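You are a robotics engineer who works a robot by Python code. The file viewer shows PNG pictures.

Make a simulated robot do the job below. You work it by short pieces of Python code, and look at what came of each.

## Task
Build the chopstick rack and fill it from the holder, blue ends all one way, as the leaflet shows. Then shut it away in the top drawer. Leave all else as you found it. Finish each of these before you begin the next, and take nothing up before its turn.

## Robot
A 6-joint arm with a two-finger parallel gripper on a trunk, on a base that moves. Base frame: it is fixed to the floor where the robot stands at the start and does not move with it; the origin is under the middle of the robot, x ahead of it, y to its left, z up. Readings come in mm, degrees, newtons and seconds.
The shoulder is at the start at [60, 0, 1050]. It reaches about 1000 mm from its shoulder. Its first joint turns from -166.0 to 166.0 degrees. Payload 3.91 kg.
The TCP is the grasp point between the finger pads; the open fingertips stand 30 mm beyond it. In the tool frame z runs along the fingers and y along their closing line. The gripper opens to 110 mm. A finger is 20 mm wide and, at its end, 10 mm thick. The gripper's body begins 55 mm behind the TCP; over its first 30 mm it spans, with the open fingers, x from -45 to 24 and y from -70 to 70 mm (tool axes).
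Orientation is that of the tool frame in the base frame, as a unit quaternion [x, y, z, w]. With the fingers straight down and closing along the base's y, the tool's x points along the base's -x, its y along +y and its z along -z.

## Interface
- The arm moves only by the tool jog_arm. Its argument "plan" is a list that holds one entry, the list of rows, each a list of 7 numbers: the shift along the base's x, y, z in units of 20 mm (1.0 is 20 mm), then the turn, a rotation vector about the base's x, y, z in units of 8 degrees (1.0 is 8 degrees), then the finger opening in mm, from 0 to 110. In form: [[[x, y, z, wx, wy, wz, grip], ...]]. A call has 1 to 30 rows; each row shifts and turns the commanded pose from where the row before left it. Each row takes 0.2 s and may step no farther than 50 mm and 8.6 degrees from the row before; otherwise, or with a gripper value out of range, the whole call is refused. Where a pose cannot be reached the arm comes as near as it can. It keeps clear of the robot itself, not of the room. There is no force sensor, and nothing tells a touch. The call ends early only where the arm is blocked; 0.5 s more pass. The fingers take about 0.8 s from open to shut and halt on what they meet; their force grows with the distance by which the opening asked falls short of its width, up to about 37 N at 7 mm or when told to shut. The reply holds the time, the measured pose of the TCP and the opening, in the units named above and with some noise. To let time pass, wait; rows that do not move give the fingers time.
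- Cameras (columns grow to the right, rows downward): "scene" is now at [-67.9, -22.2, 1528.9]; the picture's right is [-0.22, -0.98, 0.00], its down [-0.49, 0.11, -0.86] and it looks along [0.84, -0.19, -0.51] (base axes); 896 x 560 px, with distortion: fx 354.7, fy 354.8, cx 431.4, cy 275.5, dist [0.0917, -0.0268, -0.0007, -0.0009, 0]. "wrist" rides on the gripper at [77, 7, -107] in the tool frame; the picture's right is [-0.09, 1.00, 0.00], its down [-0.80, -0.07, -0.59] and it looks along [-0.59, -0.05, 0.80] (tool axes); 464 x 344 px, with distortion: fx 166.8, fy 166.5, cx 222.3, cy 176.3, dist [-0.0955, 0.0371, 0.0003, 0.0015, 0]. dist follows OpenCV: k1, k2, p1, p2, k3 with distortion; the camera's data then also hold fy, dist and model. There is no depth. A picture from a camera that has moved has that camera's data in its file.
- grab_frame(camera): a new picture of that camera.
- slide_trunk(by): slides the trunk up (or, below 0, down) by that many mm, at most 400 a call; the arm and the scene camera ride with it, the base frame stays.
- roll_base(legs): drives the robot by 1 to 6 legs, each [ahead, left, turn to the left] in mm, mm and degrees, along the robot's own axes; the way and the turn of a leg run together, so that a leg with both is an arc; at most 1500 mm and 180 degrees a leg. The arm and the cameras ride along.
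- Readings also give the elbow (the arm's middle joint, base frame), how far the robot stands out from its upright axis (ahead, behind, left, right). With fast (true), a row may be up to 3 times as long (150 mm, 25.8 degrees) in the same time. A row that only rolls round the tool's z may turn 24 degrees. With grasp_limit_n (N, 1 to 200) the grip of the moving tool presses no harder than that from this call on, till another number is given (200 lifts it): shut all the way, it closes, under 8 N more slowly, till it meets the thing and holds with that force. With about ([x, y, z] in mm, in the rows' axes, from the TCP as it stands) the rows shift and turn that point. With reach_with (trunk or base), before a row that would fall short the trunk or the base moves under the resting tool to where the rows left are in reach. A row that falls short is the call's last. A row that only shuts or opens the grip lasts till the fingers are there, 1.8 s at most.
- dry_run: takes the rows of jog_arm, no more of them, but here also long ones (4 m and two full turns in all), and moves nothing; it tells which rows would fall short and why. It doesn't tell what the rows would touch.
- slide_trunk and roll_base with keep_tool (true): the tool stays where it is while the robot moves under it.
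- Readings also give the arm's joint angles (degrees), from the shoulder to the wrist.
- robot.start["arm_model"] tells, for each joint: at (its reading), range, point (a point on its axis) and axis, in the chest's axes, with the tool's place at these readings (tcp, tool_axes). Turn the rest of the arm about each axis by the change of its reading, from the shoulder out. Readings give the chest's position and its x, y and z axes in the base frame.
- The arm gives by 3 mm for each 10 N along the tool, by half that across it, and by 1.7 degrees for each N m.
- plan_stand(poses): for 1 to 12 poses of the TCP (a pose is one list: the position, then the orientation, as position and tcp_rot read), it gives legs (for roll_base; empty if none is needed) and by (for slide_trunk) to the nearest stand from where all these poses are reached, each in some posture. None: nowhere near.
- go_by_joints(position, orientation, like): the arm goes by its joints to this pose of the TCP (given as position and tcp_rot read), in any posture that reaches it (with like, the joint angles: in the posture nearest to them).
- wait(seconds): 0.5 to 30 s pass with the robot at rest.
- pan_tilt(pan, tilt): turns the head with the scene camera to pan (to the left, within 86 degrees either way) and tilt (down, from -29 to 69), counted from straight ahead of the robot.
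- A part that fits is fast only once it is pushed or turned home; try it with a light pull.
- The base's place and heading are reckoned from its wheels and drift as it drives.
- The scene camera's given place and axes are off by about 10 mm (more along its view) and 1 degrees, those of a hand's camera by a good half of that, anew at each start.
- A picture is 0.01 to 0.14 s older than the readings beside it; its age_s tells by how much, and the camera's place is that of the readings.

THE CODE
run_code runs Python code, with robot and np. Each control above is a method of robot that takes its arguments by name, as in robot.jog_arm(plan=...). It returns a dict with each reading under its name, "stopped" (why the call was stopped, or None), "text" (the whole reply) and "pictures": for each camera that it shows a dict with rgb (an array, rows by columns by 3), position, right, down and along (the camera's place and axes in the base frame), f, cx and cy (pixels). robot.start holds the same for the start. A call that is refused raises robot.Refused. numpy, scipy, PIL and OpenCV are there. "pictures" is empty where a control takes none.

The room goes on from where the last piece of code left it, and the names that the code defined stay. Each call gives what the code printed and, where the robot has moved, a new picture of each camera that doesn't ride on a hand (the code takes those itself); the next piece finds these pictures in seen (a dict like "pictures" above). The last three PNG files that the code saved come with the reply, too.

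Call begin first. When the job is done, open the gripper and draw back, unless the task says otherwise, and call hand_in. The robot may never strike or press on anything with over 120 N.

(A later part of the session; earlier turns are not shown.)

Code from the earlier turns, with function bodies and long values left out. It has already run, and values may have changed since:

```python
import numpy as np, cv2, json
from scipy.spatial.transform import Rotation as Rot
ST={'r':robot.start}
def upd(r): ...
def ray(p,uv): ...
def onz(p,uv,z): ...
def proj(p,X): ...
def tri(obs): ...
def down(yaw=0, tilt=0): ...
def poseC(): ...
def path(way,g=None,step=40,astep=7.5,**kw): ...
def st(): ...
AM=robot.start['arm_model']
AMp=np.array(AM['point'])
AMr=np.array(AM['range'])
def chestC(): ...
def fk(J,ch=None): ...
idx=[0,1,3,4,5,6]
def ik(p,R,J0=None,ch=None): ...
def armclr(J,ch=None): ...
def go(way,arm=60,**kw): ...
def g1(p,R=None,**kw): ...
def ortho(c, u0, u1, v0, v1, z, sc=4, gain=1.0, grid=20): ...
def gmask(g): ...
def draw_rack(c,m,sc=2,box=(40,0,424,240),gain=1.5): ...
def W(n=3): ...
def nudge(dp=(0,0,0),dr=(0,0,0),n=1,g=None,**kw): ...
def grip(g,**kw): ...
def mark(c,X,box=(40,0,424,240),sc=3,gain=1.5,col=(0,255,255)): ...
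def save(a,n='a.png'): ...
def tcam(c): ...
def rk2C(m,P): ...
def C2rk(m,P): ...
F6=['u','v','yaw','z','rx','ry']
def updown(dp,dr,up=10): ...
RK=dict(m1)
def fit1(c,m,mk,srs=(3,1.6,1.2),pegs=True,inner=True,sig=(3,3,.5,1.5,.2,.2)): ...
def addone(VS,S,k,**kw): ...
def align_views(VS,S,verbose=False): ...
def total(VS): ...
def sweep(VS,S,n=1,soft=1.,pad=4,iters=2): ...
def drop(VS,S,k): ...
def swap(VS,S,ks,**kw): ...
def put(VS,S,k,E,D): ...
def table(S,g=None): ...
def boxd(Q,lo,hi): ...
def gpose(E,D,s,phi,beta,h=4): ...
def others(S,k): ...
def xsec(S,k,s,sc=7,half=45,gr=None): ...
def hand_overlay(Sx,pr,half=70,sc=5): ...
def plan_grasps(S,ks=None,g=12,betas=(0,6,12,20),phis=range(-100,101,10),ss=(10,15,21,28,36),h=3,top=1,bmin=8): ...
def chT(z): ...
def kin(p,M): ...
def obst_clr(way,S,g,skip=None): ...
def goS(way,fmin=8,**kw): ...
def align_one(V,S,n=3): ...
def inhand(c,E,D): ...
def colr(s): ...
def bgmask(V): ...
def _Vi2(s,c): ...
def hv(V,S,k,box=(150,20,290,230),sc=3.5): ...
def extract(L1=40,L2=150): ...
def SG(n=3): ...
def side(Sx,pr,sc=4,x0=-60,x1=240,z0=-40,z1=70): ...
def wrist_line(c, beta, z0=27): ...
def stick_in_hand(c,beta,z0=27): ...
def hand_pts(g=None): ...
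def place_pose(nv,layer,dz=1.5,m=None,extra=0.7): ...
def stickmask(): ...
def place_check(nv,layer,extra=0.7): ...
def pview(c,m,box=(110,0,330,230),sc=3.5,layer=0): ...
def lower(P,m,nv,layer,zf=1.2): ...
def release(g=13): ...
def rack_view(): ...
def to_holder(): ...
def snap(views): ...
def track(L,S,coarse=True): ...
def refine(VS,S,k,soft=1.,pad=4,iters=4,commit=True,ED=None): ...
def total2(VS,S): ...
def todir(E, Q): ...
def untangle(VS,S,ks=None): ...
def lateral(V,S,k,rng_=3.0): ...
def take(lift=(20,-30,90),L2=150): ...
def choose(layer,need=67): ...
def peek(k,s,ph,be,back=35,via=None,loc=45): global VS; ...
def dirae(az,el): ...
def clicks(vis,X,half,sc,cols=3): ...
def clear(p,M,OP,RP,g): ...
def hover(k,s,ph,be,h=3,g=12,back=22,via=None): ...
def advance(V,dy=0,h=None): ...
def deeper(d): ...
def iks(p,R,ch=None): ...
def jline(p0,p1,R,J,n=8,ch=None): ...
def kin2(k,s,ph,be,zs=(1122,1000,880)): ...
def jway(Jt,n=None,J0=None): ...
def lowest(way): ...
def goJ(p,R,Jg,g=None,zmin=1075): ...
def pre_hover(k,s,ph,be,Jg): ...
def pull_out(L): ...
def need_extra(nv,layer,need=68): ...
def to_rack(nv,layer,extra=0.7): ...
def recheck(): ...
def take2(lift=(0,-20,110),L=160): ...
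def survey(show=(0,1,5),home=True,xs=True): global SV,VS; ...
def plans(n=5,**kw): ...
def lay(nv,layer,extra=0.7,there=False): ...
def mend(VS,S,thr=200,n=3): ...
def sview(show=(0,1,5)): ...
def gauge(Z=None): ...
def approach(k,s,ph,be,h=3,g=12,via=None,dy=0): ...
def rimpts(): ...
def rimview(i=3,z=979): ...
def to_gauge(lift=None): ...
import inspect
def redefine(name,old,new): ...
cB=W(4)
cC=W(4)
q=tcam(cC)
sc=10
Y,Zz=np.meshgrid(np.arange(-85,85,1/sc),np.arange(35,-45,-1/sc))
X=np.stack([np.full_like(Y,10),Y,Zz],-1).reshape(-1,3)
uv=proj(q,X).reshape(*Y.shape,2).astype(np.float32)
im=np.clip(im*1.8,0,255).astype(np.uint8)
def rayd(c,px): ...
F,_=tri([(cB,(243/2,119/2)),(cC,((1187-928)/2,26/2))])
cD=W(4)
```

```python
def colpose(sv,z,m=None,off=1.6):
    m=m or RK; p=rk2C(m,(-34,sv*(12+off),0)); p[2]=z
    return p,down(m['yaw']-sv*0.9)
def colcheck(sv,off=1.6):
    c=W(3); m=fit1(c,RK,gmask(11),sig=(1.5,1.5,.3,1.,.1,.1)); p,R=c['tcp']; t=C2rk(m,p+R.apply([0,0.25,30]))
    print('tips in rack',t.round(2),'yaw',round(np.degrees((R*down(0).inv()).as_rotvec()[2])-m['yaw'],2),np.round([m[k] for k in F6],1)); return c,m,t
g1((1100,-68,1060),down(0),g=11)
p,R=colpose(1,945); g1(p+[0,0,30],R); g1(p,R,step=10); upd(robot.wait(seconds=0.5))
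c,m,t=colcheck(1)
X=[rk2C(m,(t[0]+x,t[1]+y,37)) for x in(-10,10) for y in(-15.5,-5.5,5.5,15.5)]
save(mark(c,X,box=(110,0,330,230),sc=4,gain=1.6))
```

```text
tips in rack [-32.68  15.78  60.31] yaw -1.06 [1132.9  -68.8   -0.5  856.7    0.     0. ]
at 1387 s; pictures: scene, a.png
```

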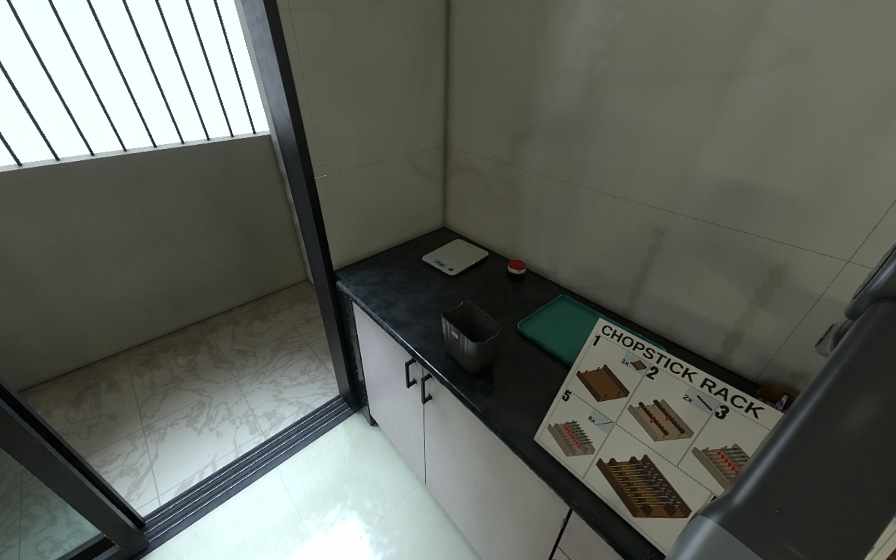

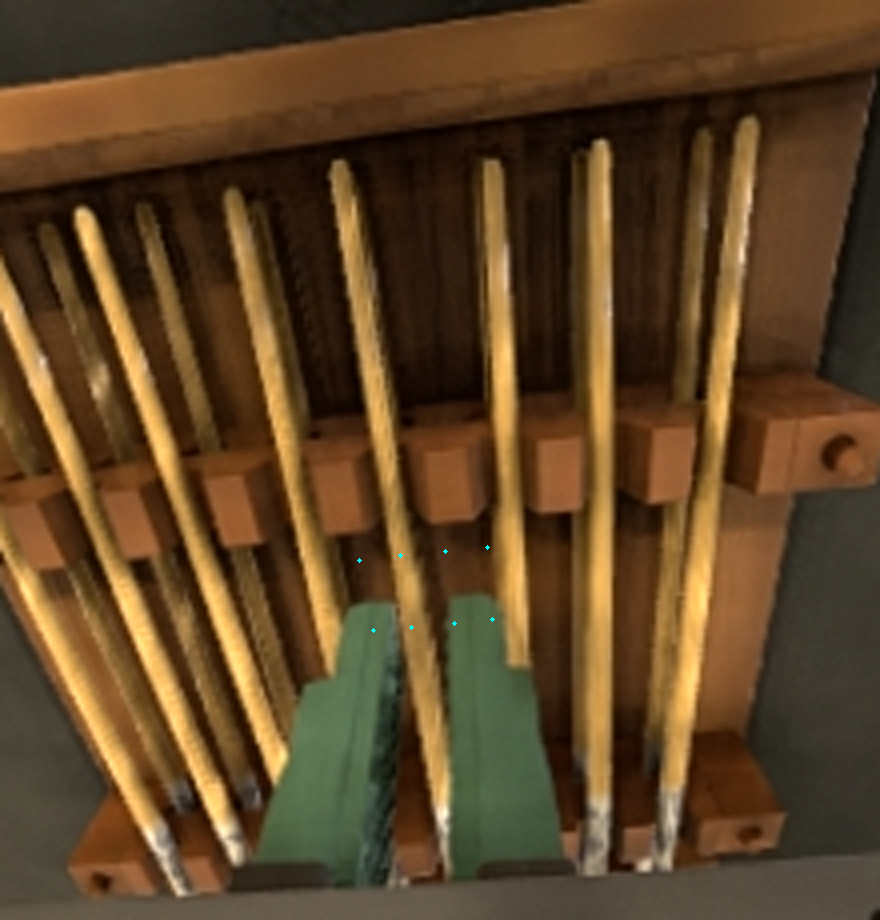

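```python
grip(12.5)
nudge((0,12.2-t[1],46-t[2]),n=4); upd(robot.wait(seconds=0.5)); c,m,t=colcheck(1)
if abs(t[1]-12.2)>0.9:
    updown((0,(12.2-t[1])*0.7,44-t[2]),(0,0,0),up=6); c,m,t=colcheck(1)
X=[rk2C(m,(t[0]+x,t[1]+y,37)) for x in(-10,10) for y in(-16.3,-6.3,6.3,16.3)]
save(mark(c,X,box=(110,0,330,230),sc=4,gain=1.6))
```

```text
tips in rack [-32.53  12.27  45.38] yaw -1.11 [1132.8  -67.7   -0.5  856.1   -0.     0.1]
at 1390 s; pictures: scene, a.png
```

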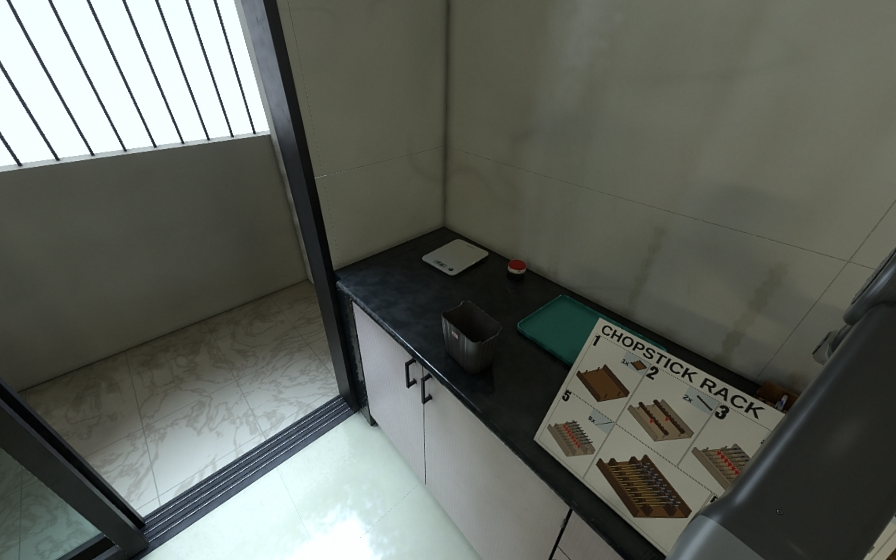

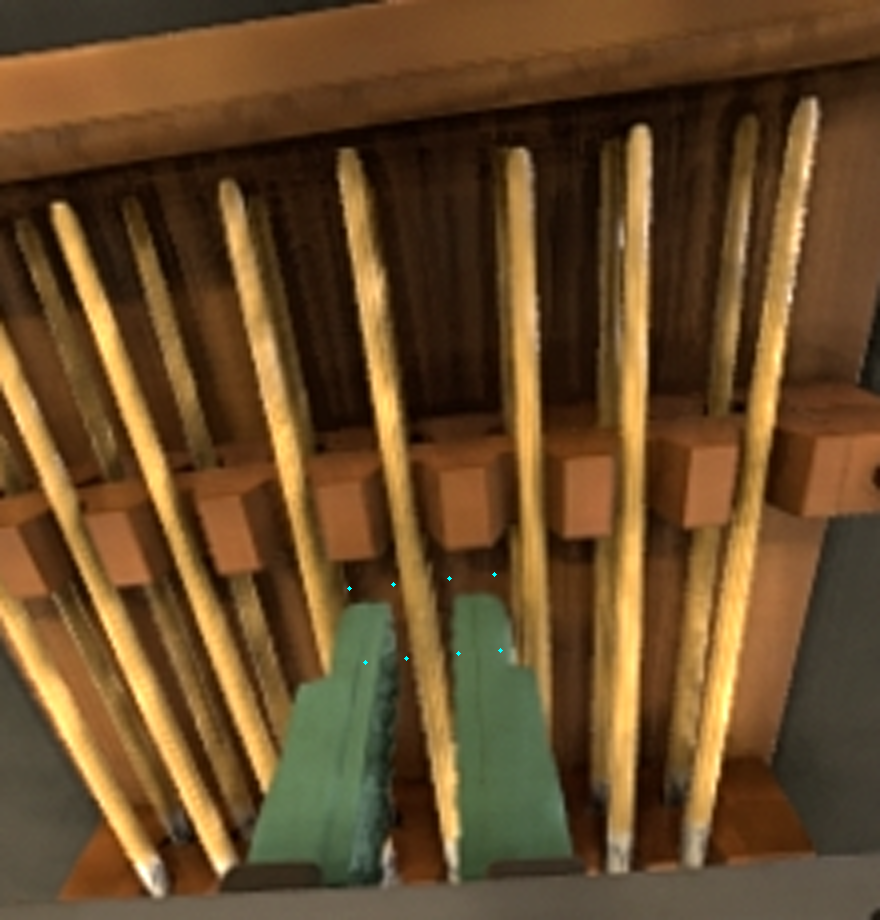

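```python
nudge((0,0,24-t[2]),n=6); upd(robot.wait(seconds=0.5)); c,m,t=colcheck(1); a0=mark(c,[],box=(110,0,330,230),sc=3,gain=1.6)
assert abs(t[1]-12.2)<1.5
nudge((0,0,12.8-t[2]),n=4); upd(robot.wait(seconds=0.5)); c,m,t=colcheck(1); a1=mark(c,[],box=(110,0,330,230),sc=3,gain=1.6)
save(np.hstack([a0,a1]))
```

```text
tips in rack [-33.94  13.84  22.18] yaw -0.34 [1135.1  -70.4   -1.3  858.7   -0.    -1.1]
Traceback (most recent call last):
  File "code165", line 2, in <module>
    assert abs(t[1]-12.2)<1.5
           ^^^^^^^^^^^^^^^^^^
AssertionError
at 1392 s; pictures: scene
```

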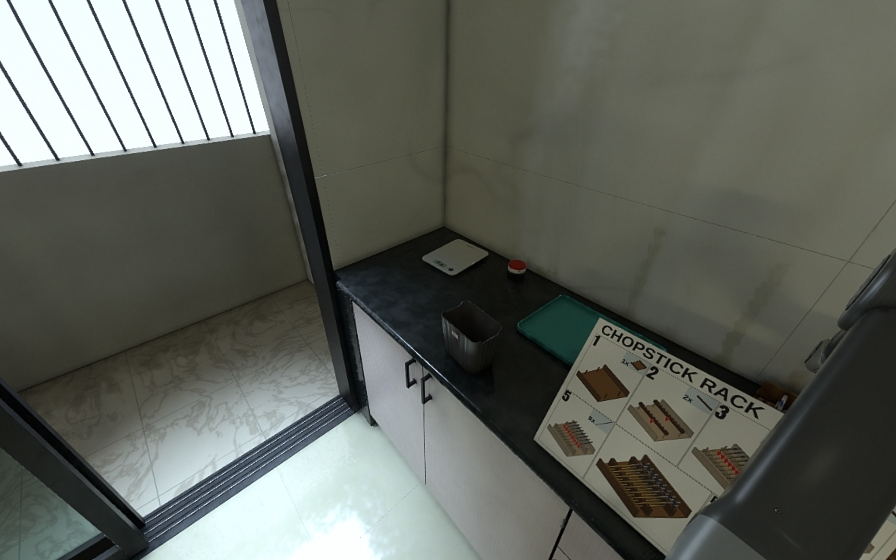

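```python
st(); print(C2rk(RK,c['tcp'][0]+c['tcp'][1].apply([0,0.25,30])))
save(np.hstack([draw_rack(c,RK,2,box=(0,0,464,260)),draw_rack(c,m,2,box=(0,0,464,260))]),'b.png'); save(mark(c,[],box=(110,0,330,230),sc=4,gain=1.6))
```

```text
t 1392.1 C [1100.9  -56.1  910.7] z [ 0.002  0.002 -1.   ] y [0.027 1.    0.002] grip 12.6 J [2.1, 61.8, 0.0, 64.2, 0.2, 53.8, -1.6] elb [ 842.   22. 1370.]
[-31.41186618  12.19352683  23.72153816]
at 1392 s; pictures: b.png, a.png
```

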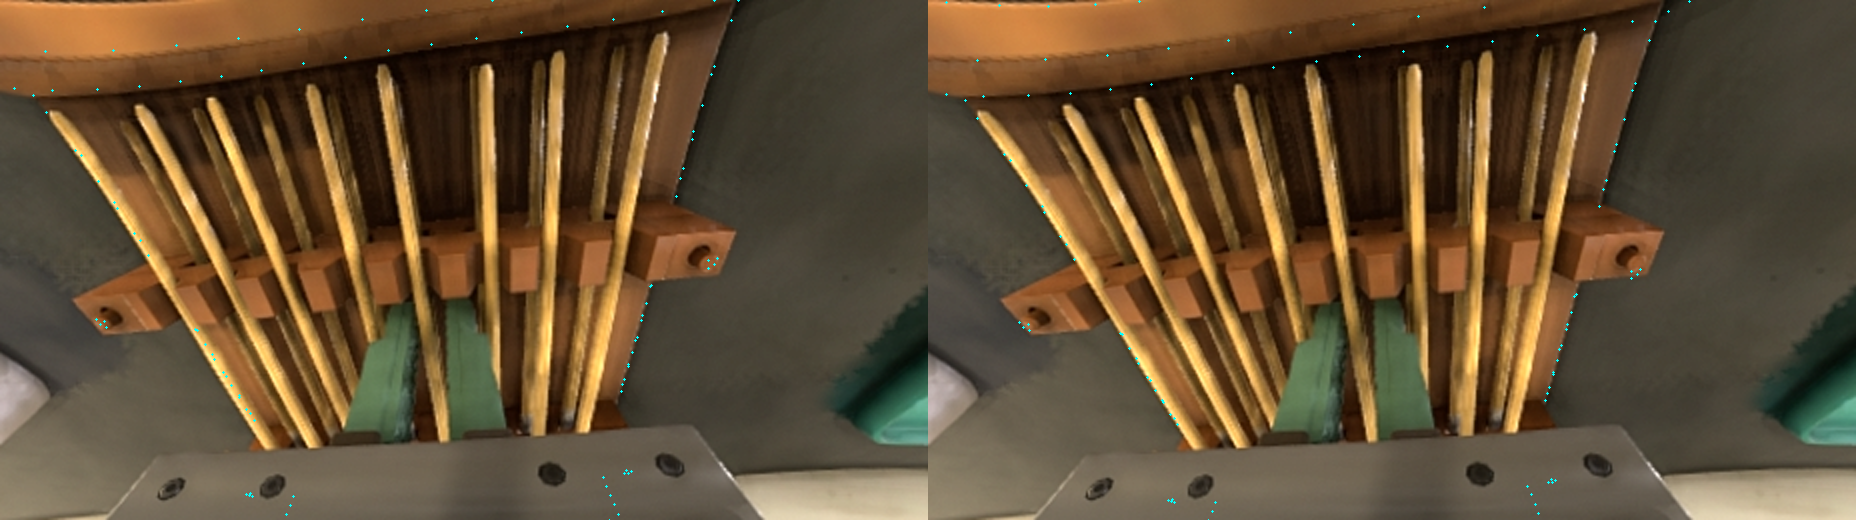

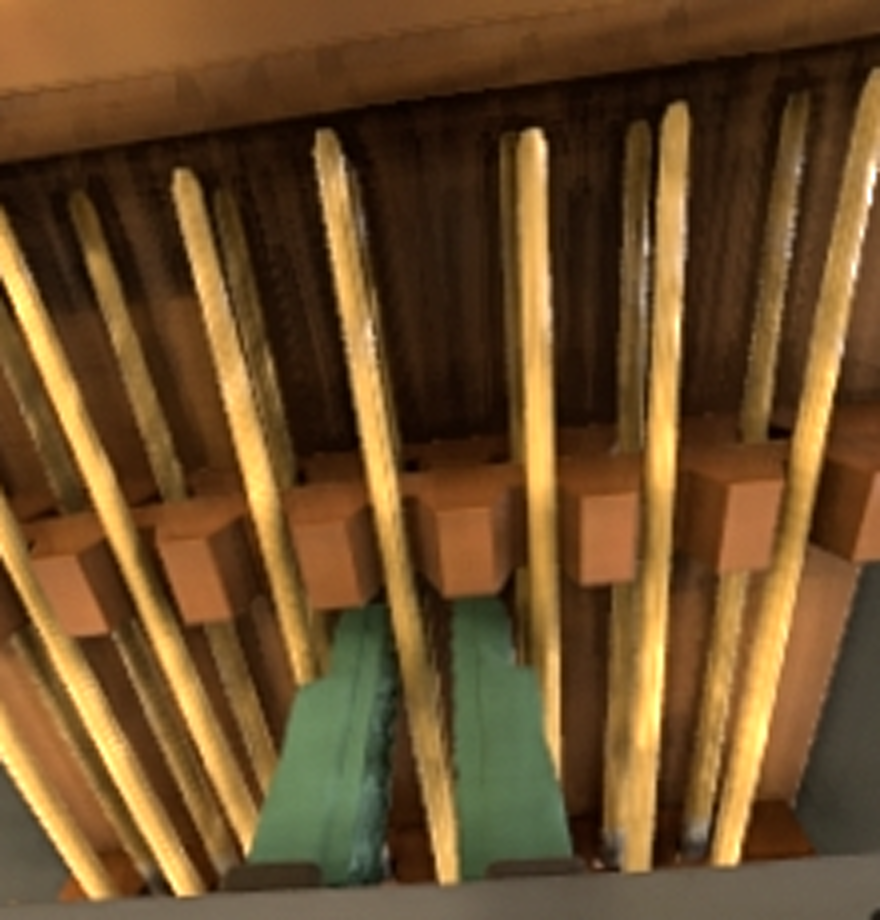

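```python
def tipsRK(c): return C2rk(RK,c['tcp'][0]+c['tcp'][1].apply([0,0.25,30])).round(1)
nudge((0,0,-11),n=4); upd(robot.wait(seconds=0.5)); c0=W(3); print(tipsRK(c0))
w=grip(0,grasp_limit_n=14); c1=W(3); print(w,tipsRK(c1))
assert 4<w<7.5
nudge((6.0,1.5,0),n=4); upd(robot.wait(seconds=0.5)); c2=W(3); print(tipsRK(c2))
save(np.hstack([mark(q,[],box=(130,0,310,230),sc=3,gain=1.6) for q in(c0,c1,c2)]))
```

```text
[-32.7  12.3  12.4]
5.2 [-32.9  12.2  12.4]
[-27.6  13.9  13.3]
at 1398 s; pictures: scene, a.png
```

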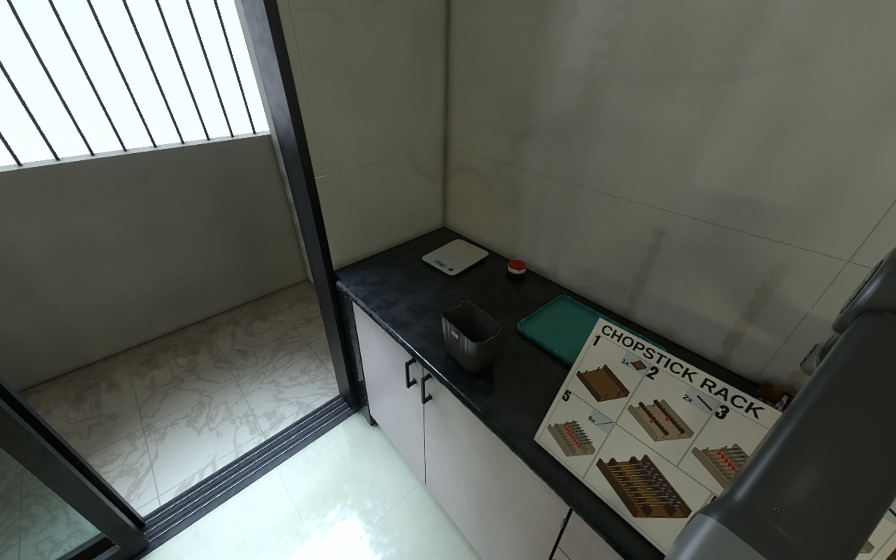

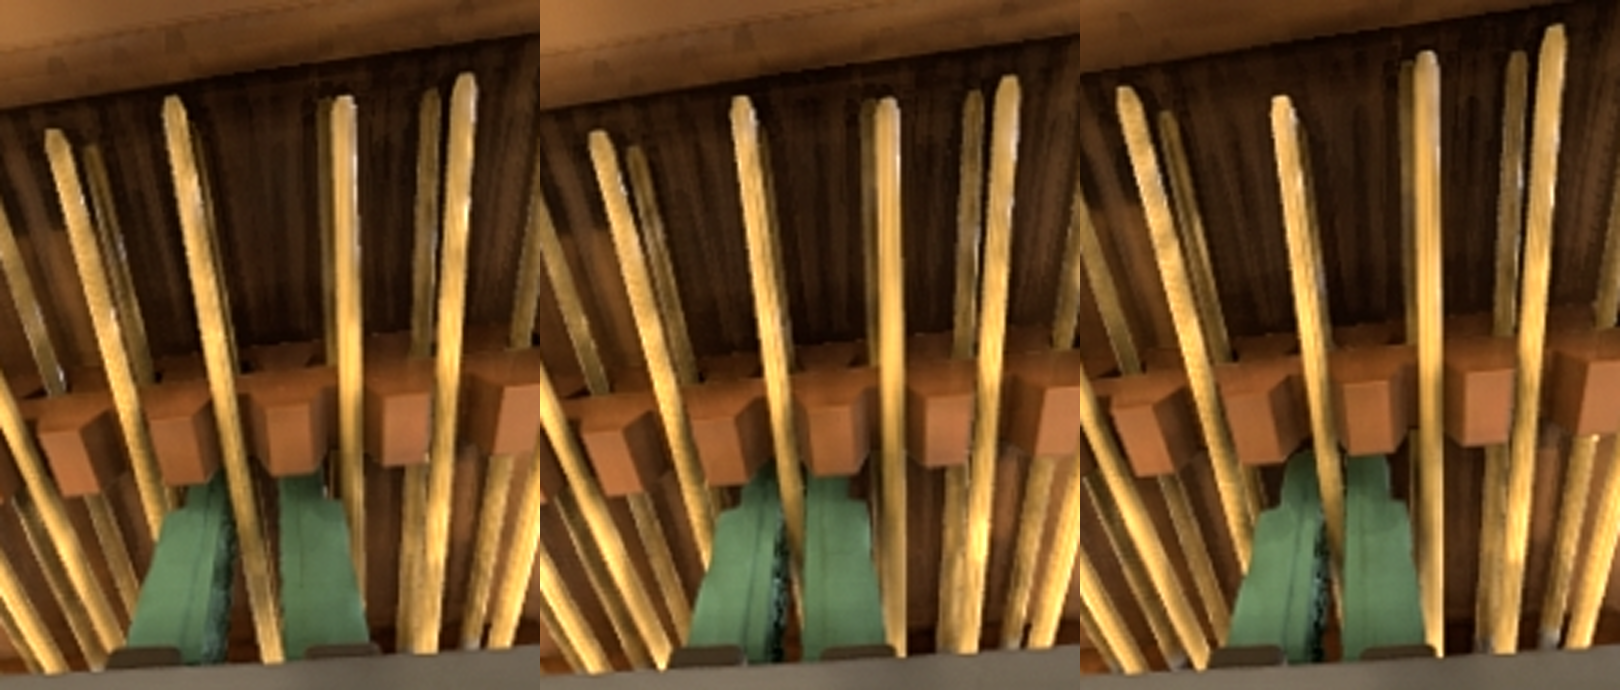

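```python
grip(11); nudge((0,0,50),n=8); upd(robot.wait(seconds=0.5))
p,R=colpose(-1,947,off=-1.0); g1(p,R,g=12.5,step=10); upd(robot.wait(seconds=0.5))
c,m,t=colcheck(-1)
nudge((-33-t[0],-11.0-t[1],46-t[2]),n=4); upd(robot.wait(seconds=0.5)); c,m,t=colcheck(-1)
if abs(t[1]+11)>0.9:
    updown((0,(-11-t[1])*0.7,45-t[2]),(0,0,0),up=6); c,m,t=colcheck(-1)
X=[rk2C(m,(t[0]+x,t[1]+y,37)) for x in(-10,10) for y in(-16.3,-6.3,6.3,16.3)]
save(mark(c,X,box=(110,0,330,230),sc=4,gain=1.6))
```

```text
tips in rack [-35.98 -11.94  59.54] yaw 0.81 [1133.2  -68.4   -0.5  857.1    0.    -0. ]
tips in rack [-33.66 -11.54  46.6 ] yaw 0.79 [1133.2  -68.5   -0.5  856.5    0.    -0. ]
at 1406 s; pictures: scene, a.png
```

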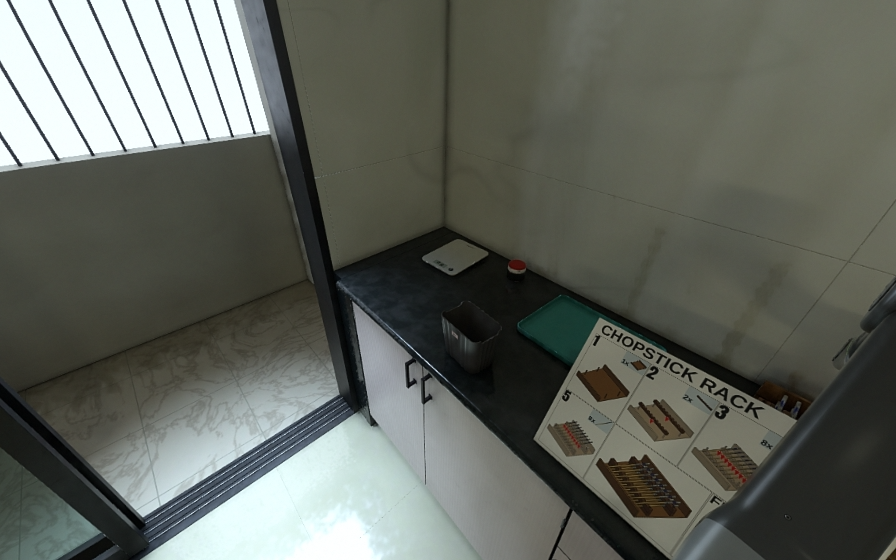

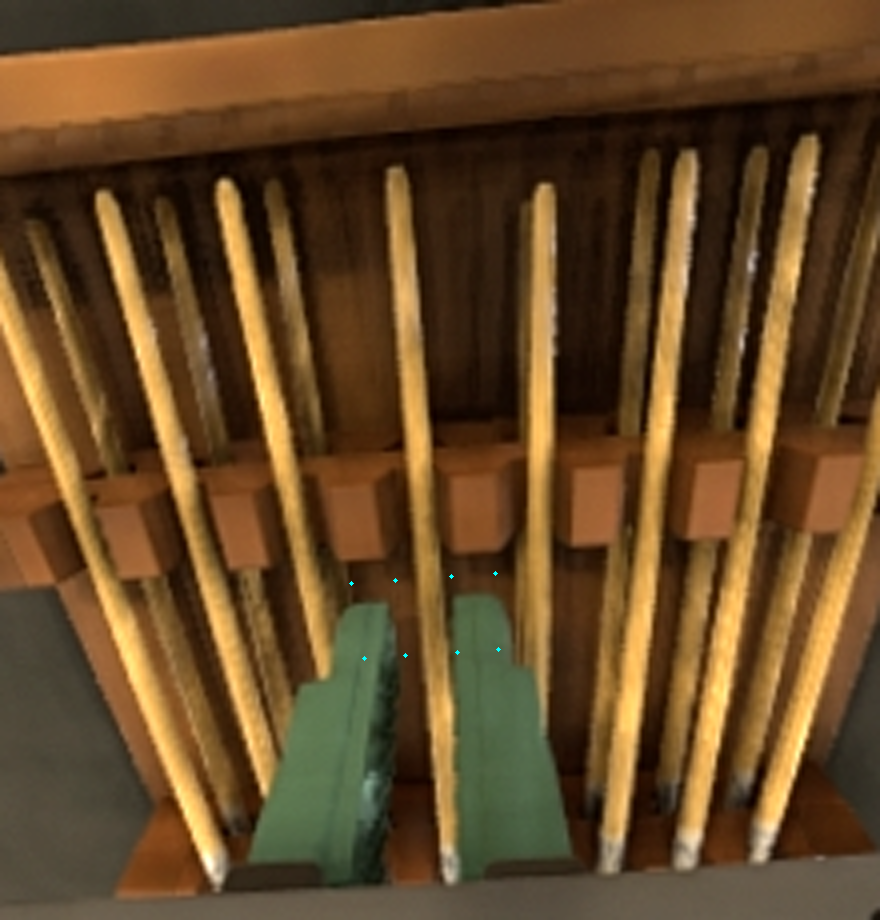

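```python
nudge((0,0.3,24-t[2]),n=6); upd(robot.wait(seconds=0.5)); c0=W(2); t=tipsRK(c0); print(t); assert abs(t[1]+11.3)<1.5
nudge((0,0,12.6-t[2]),n=4); upd(robot.wait(seconds=0.5)); c0=W(3); print(tipsRK(c0))
w=grip(0,grasp_limit_n=14); c1=W(3); print(w,tipsRK(c1))
assert 4<w<7.5
nudge((6.0,-2.2,0),n=4); upd(robot.wait(seconds=0.5)); c2=W(3); print(tipsRK(c2))
save(np.hstack([mark(q,[],box=(130,0,310,230),sc=3,gain=1.6) for q in(c0,c1,c2)]),'b.png')
grip(11); nudge((0,0,50),n=8)
g1((1092,-68,985),down(0),g=110); upd(robot.wait(seconds=0.5)); cA=W(4); mA=fit1(cA,RK,gmask(110),sig=(3,3,.5,1.5,.1,.1)); print(np.round([mA[k] for k in F6],2),cA['position'])
save(ortho(cA,985,1090,-170,30,893.5,8,1.7,grid=10),'a.png')
```

```text
[-32.6 -11.7  22.8]
[-33.7 -12.3  13.6]
5.1 [-33.8 -12.5  13. ]
[-28.7 -13.   13.9]
[1134.18  -69.23   -0.52  856.78    0.     -0.11] [1016.90507302  -57.58623141 1080.6332036 ]
at 1417 s; pictures: scene, b.png, a.png
```

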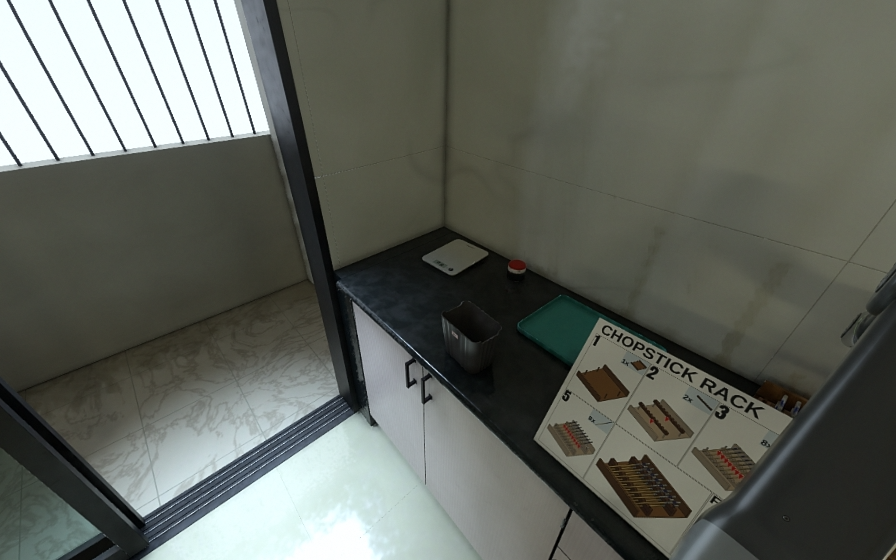

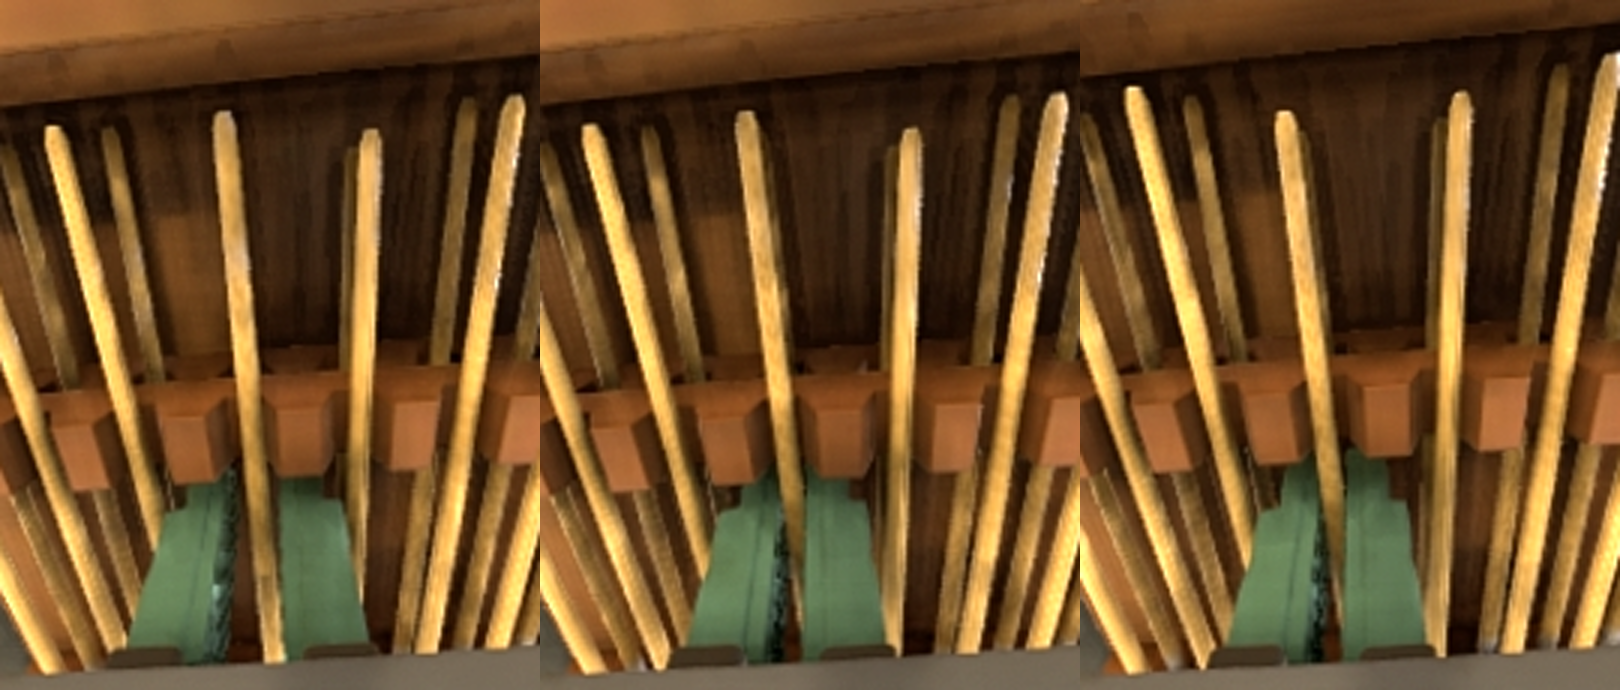

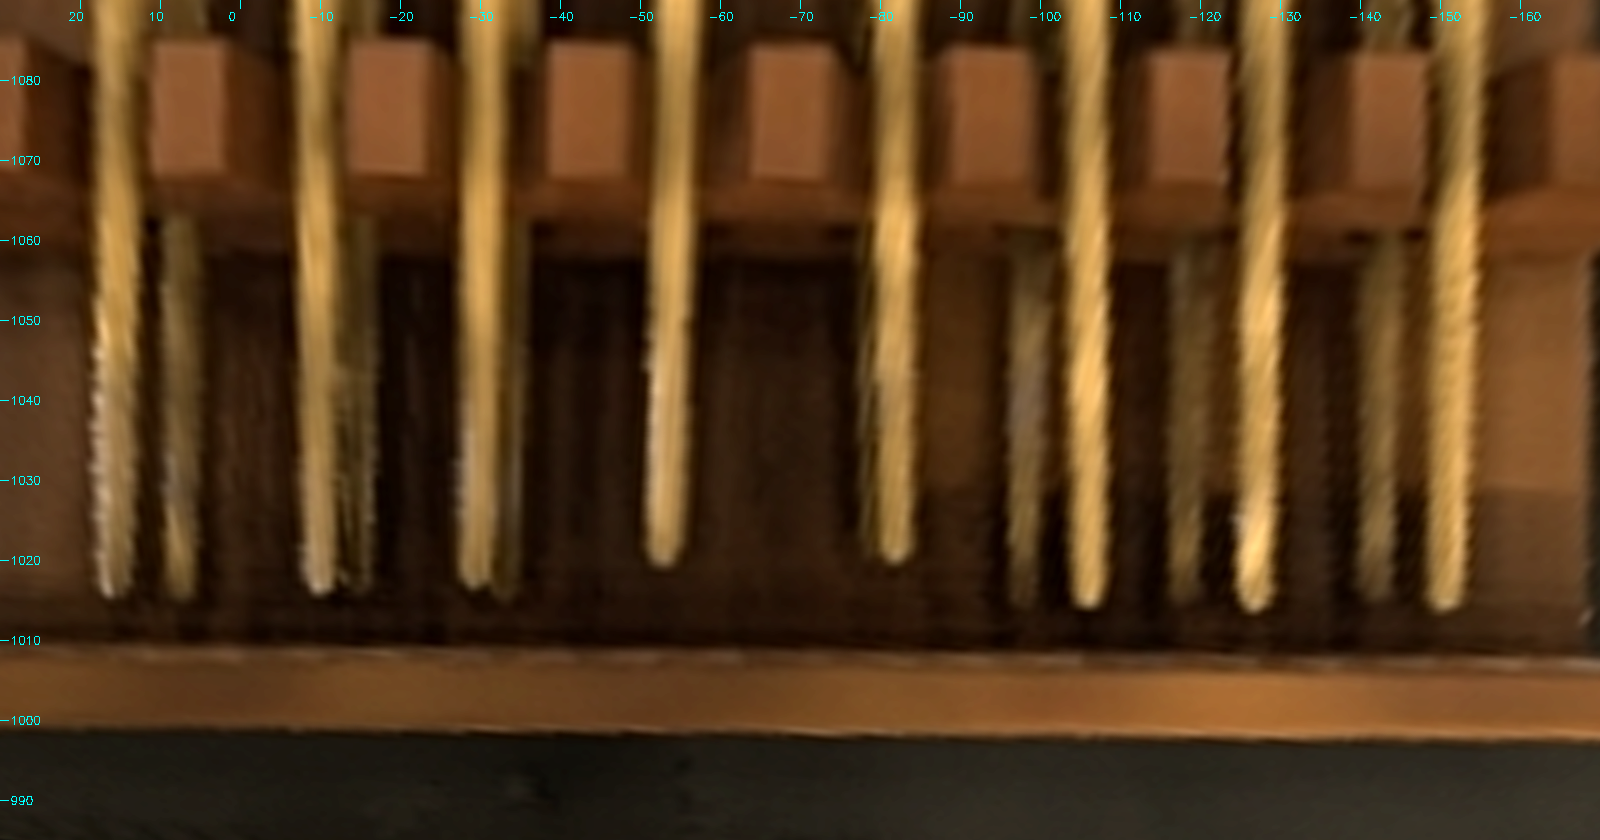

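```python
go([((1090,-68,1190),down(0)),((780,0,1230),down(0)),((700,43,1230),down(0))],g=60); st()
r=upd(robot.roll_base(legs=[[-110,430,0],[0,0,-50]])); print(r['stopped'], chestC()[0], chestC()[1].as_rotvec()*57.3, r['stands out'])
r=upd(robot.pan_tilt(pan=-8,tilt=55))
cS=SG(); save(cS['rgb']); cw=W(); save(mark(cw,[],box=(0,0,464,344),sc=2,gain=1),'b.png')
```

```text
ERR [ 56.3 -30.7  -0.3] 0.6
t 1422.1 C [ 756.3   12.3 1229.7] z [ 0.01   0.001 -1.   ] y [0.003 1.    0.001] grip 61.5 J [-8.6, -4.3, 0.0, 104.4, 0.0, 79.5, 7.8] elb [ 405.   32. 1549.]
None [ 320.88996794  479.87978544 1122.        ] [ -0.00185783  -0.00682293 -52.40272437] [377.0, 280.0, 280.0, 280.0]
at 1429 s; pictures: scene, a.png, b.png
```

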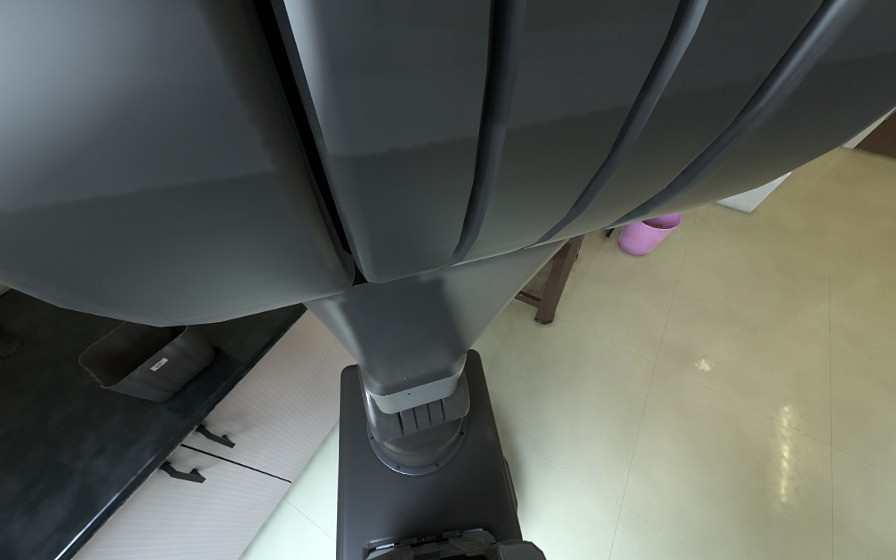

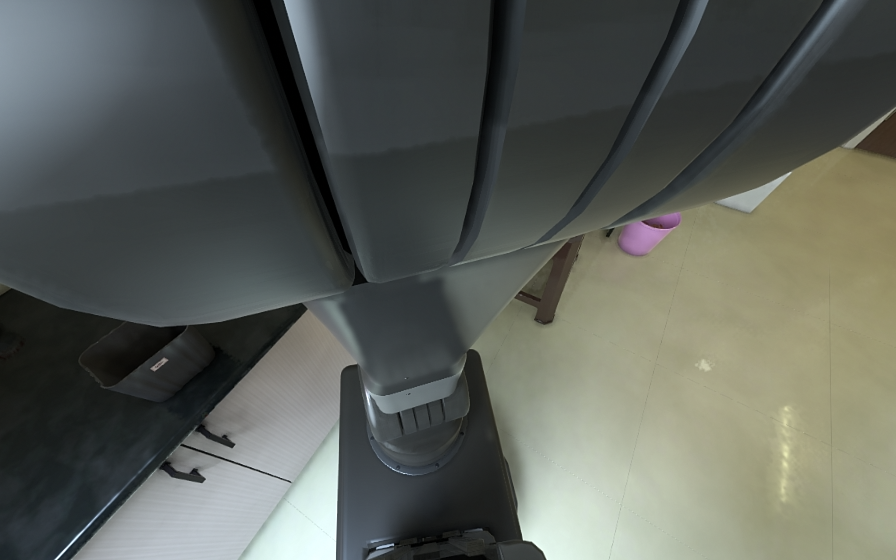

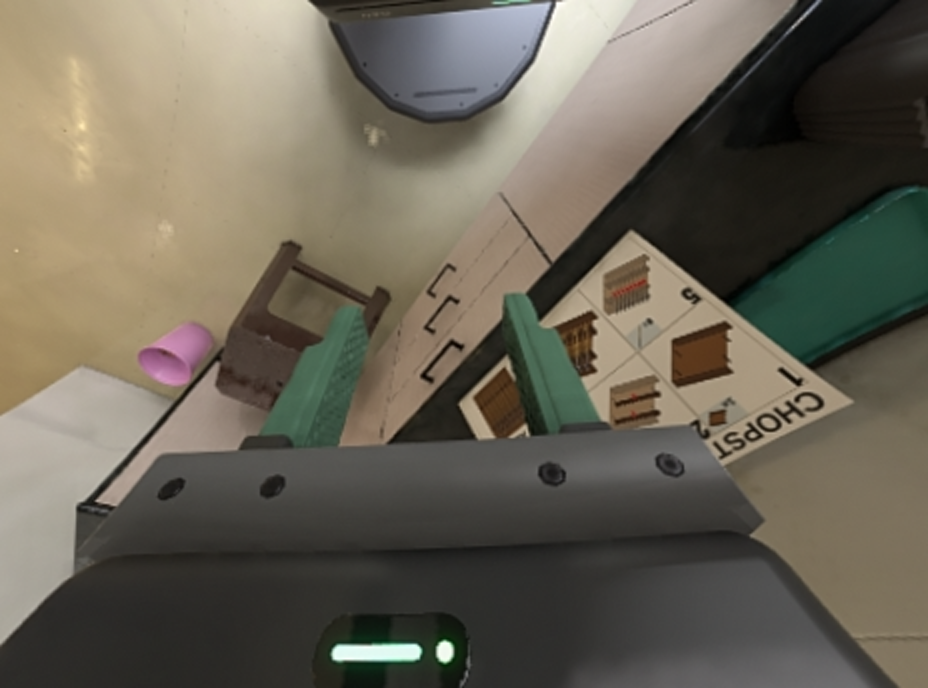

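```python
st()
def free(way,J=None):
    p,R=poseC(); J=np.array(ST['r']['joint angles']) if J is None else J
    for p1,R1 in way:
        p1=np.array(p1,float); rv=(R1*R.inv()).as_rotvec(); n=max(1,int(max(np.linalg.norm(p1-p)/40,np.degrees(np.linalg.norm(rv))/15))+1); em=0; j5=999
        for t in np.arange(1,n+1)/n:
            J,e=ik(p+(p1-p)*t,Rot.from_rotvec(rv*t)*R,J); em=max(em,e); j5=min(j5,abs(J[5]))
        k=fk(J); print(p1.round(0),J[idx].round(0),'err',round(em,1),'min|J5|',round(j5),'elbow',k['el'].round(0),'wrist',k['w'].round(0),'leaf',round(armclr(J)))
        p,R=p1,R1
    return J
way=[((540,50,1150),down(-30,5)),((500,-100,950),down(0,20))]
free(way); path(way); upd(robot.wait(seconds=0.5)); st()
cw1=W(4); save(mark(cw1,[],box=(0,0,464,260),sc=3,gain=1))
```

```text
t 1429.3 C [ 504.6  201.7 1229.4] z [ 0.002 -0.001 -1.   ] y [0.784 0.621 0.001] grip 60.2 J [-8.5, -4.2, 0.0, 104.3, 0.2, 79.8, 7.7] elb [ 297.  486. 1548.]
[ 540.   50. 1150.] [  4.  19.  94.   3.  62. -28.] err 0.0 min|J5| 62 elbow [ 409.  354. 1545.] wrist [ 525.   59. 1354.] leaf 400
[ 500. -100.  950.] [ 24.  51.  78.  26.  49. -93.] err 0.0 min|J5| 48 elbow [ 431.  138. 1430.] wrist [ 430. -100. 1143.] leaf 354
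t 1432.6 C [ 498.9 -101.4  947.6] z [ 0.34   0.006 -0.94 ] y [-0.003  1.     0.006] grip 60.2 J [23.8, 51.4, 0.0, 77.8, 26.1, 49.2, -93.3] elb [ 428.  136. 1431.]
at 1433 s; pictures: scene, a.png
```

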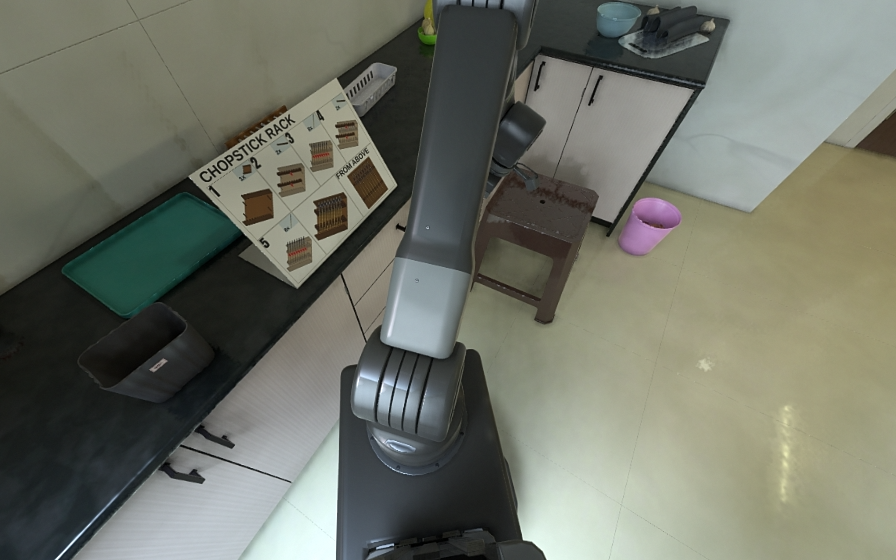

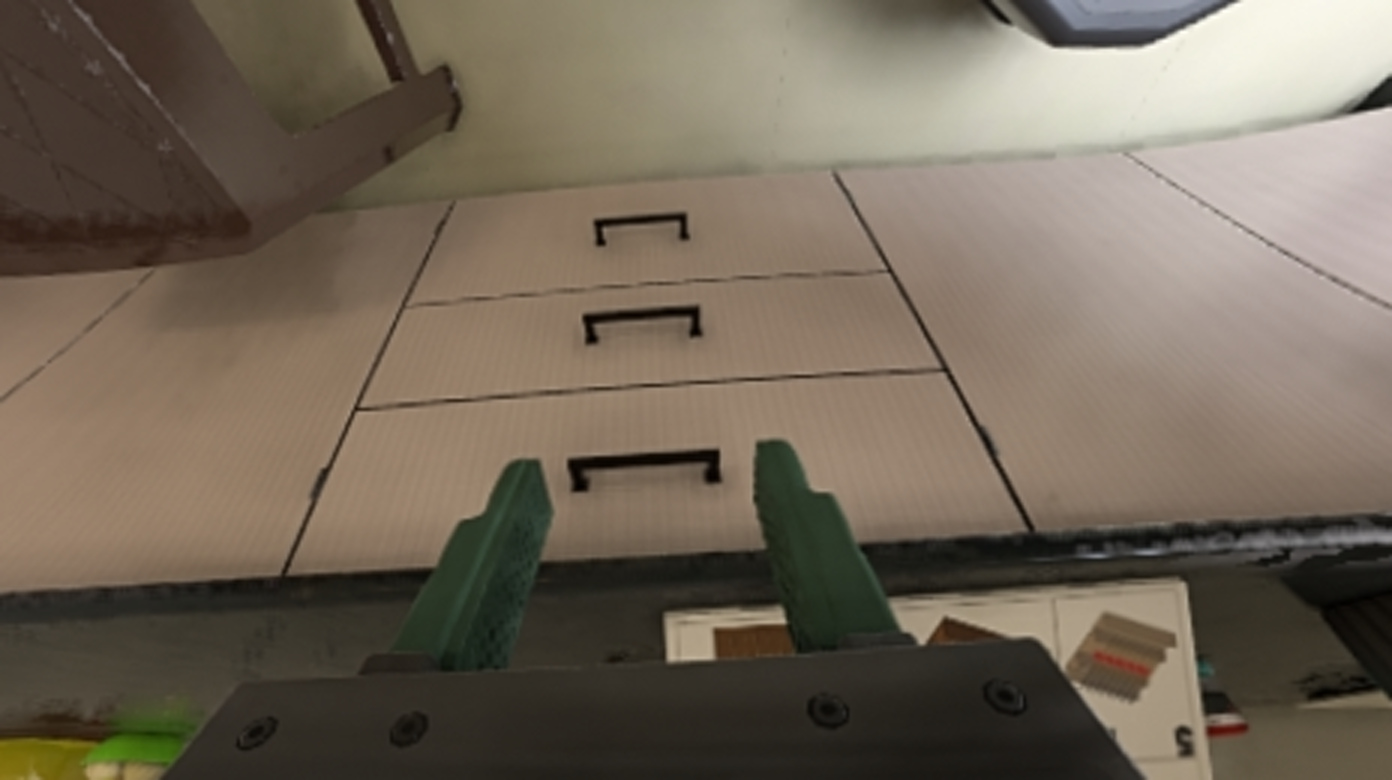

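```python
way=[((580,-60,790),down(0,45))]
free(way); path(way,g=100); upd(robot.wait(seconds=0.5)); st()
cw2=W(4); save(mark(cw2,[],box=(0,0,464,260),sc=3,gain=1.2))
def HR(psi=0,t=0,side=1):
    z=np.array([np.cos(np.radians(t))*np.cos(np.radians(psi)),np.cos(np.radians(t))*np.sin(np.radians(psi)),-np.sin(np.radians(t))])
    x=side*np.array([-np.sin(np.radians(psi)),np.cos(np.radians(psi)),0]); return Rot.from_matrix(np.c_[x,np.cross(z,x),z])
for side_ in(1,-1):
  for psi in (0,-20):
    print('side',side_,'psi',psi); free([((600,-110,740),HR(psi,15,side_)),((715,-120,725),HR(psi,15,side_)),((500,-120,725),HR(psi,15,side_)),((300,-120,725),HR(psi,15,side_))])
```

```text
[580. -60. 790.] [  26.   73.   75.   69.   48. -134.] err 0.0 min|J5| 45 elbow [ 437.   43. 1298.] wrist [435. -60. 935.] leaf 256
ERR [-1.1  2.7  3.8] 0.4
t 1435.1 C [578.9 -57.3 793.8] z [ 0.708 -0.006 -0.706] y [ 0.003  1.    -0.006] grip 100.2 J [26.0, 72.0, 0.0, 75.6, 69.9, 47.5, -135.2] elb [ 438.   48. 1303.]
side 1 psi 0
[ 600. -110.  740.] [ 32.  92.  53.  86.  75. -54.] err 0.0 min|J5| 53 elbow [ 397.    1. 1154.] wrist [ 402. -110.  793.] leaf 276
[ 715. -120.  725.] [ 22.  96.  45.  92.  68. -49.] err 0.0 min|J5| 68 elbow [ 476.   14. 1129.] wrist [ 517. -120.  778.] leaf 180
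[ 500. -120.  725.] [ 42.  95.  49.  78.  80. -53.] err 0.0 min|J5| 70 elbow [ 325.   -1. 1136.] wrist [ 302. -120.  778.] leaf 376
[ 300. -120.  725.] [ 60.  98.  38.  64.  94. -50.] err 0.0 min|J5| 82 elbow [ 194.   30. 1112.] wrist [ 102. -120.  778.] leaf 501
side 1 psi -20
[ 600. -110.  740.] [ 33.  91.  65. 106.  66. -66.] err 0.0 min|J5| 53 elbow [ 392.    2. 1167.] wrist [414. -42. 793.] leaf 271
[ 715. -120.  725.] [ 21.  94.  57. 116.  60. -63.] err 0.0 min|J5| 60 elbow [ 479.   16. 1146.] wrist [529. -52. 778.] leaf 176
[ 500. -120.  725.] [ 44.  93.  62.  96.  70. -63.] err 0.0 min|J5| 62 elbow [ 313.    1. 1152.] wrist [314. -52. 778.] leaf 371
[ 300. -120.  725.] [ 63.  94.  51.  77.  81. -55.] err 0.0 min|J5| 72 elbow [ 173.   39. 1140.] wrist [114. -52. 778.] leaf 501
side -1 psi 0
[ 600. -110.  740.] [  30.  111.    2.   72.   99. -172.] err 153.2 min|J5| 49 elbow [ 414.   15. 1014.] wrist [ 434. -272.  770.] leaf 286
[ 715. -120.  725.] [  19.  110.    2.   71.   85. -172.] err 146.2 min|J5| 85 elbow [ 489.   31. 1021.] wrist [ 560. -252.  782.] leaf 188
[ 500. -120.  725.] [  39.  113.    2.   71.  105. -172.] err 154.0 min|J5| 89 elbow [ 345.   15. 1003.] wrist [ 315. -265.  752.] leaf 391
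[ 300. -120.  725.] [  58.  113.    2.   71.  115. -172.] err 154.7 min|J5| 107 elbow [ 210.   42. 1003.] wrist [  90. -213.  752.] leaf 500
side -1 psi -20
[ 600. -110.  740.] [  21.   80.   56.   61.   45. -172.] err 158.8 min|J5| 45 elbow [ 473.   31. 1243.] wrist [ 490. -142.  909.] leaf 211
[ 715. -120.  725.] [  12.   85.   47.   65.   38. -172.] err 152.1 min|J5| 38 elbow [ 543.   48. 1206.] wrist [ 602. -135.  882.] leaf 109
[ 500. -120.  725.] [  33.   85.   50.   58.   57. -172.] err 170.0 min|J5| 41 elbow [ 390.    8. 1208.] wrist [ 370. -174.  879.] leaf 329
[ 300. -120.  725.] [  60.  113.    2.   72.  107. -172.] err 176.5 min|J5| 62 elbow [198.  48. 998.] wrist [  73. -201.  743.] leaf 501
at 1435 s; pictures: scene, a.png
```

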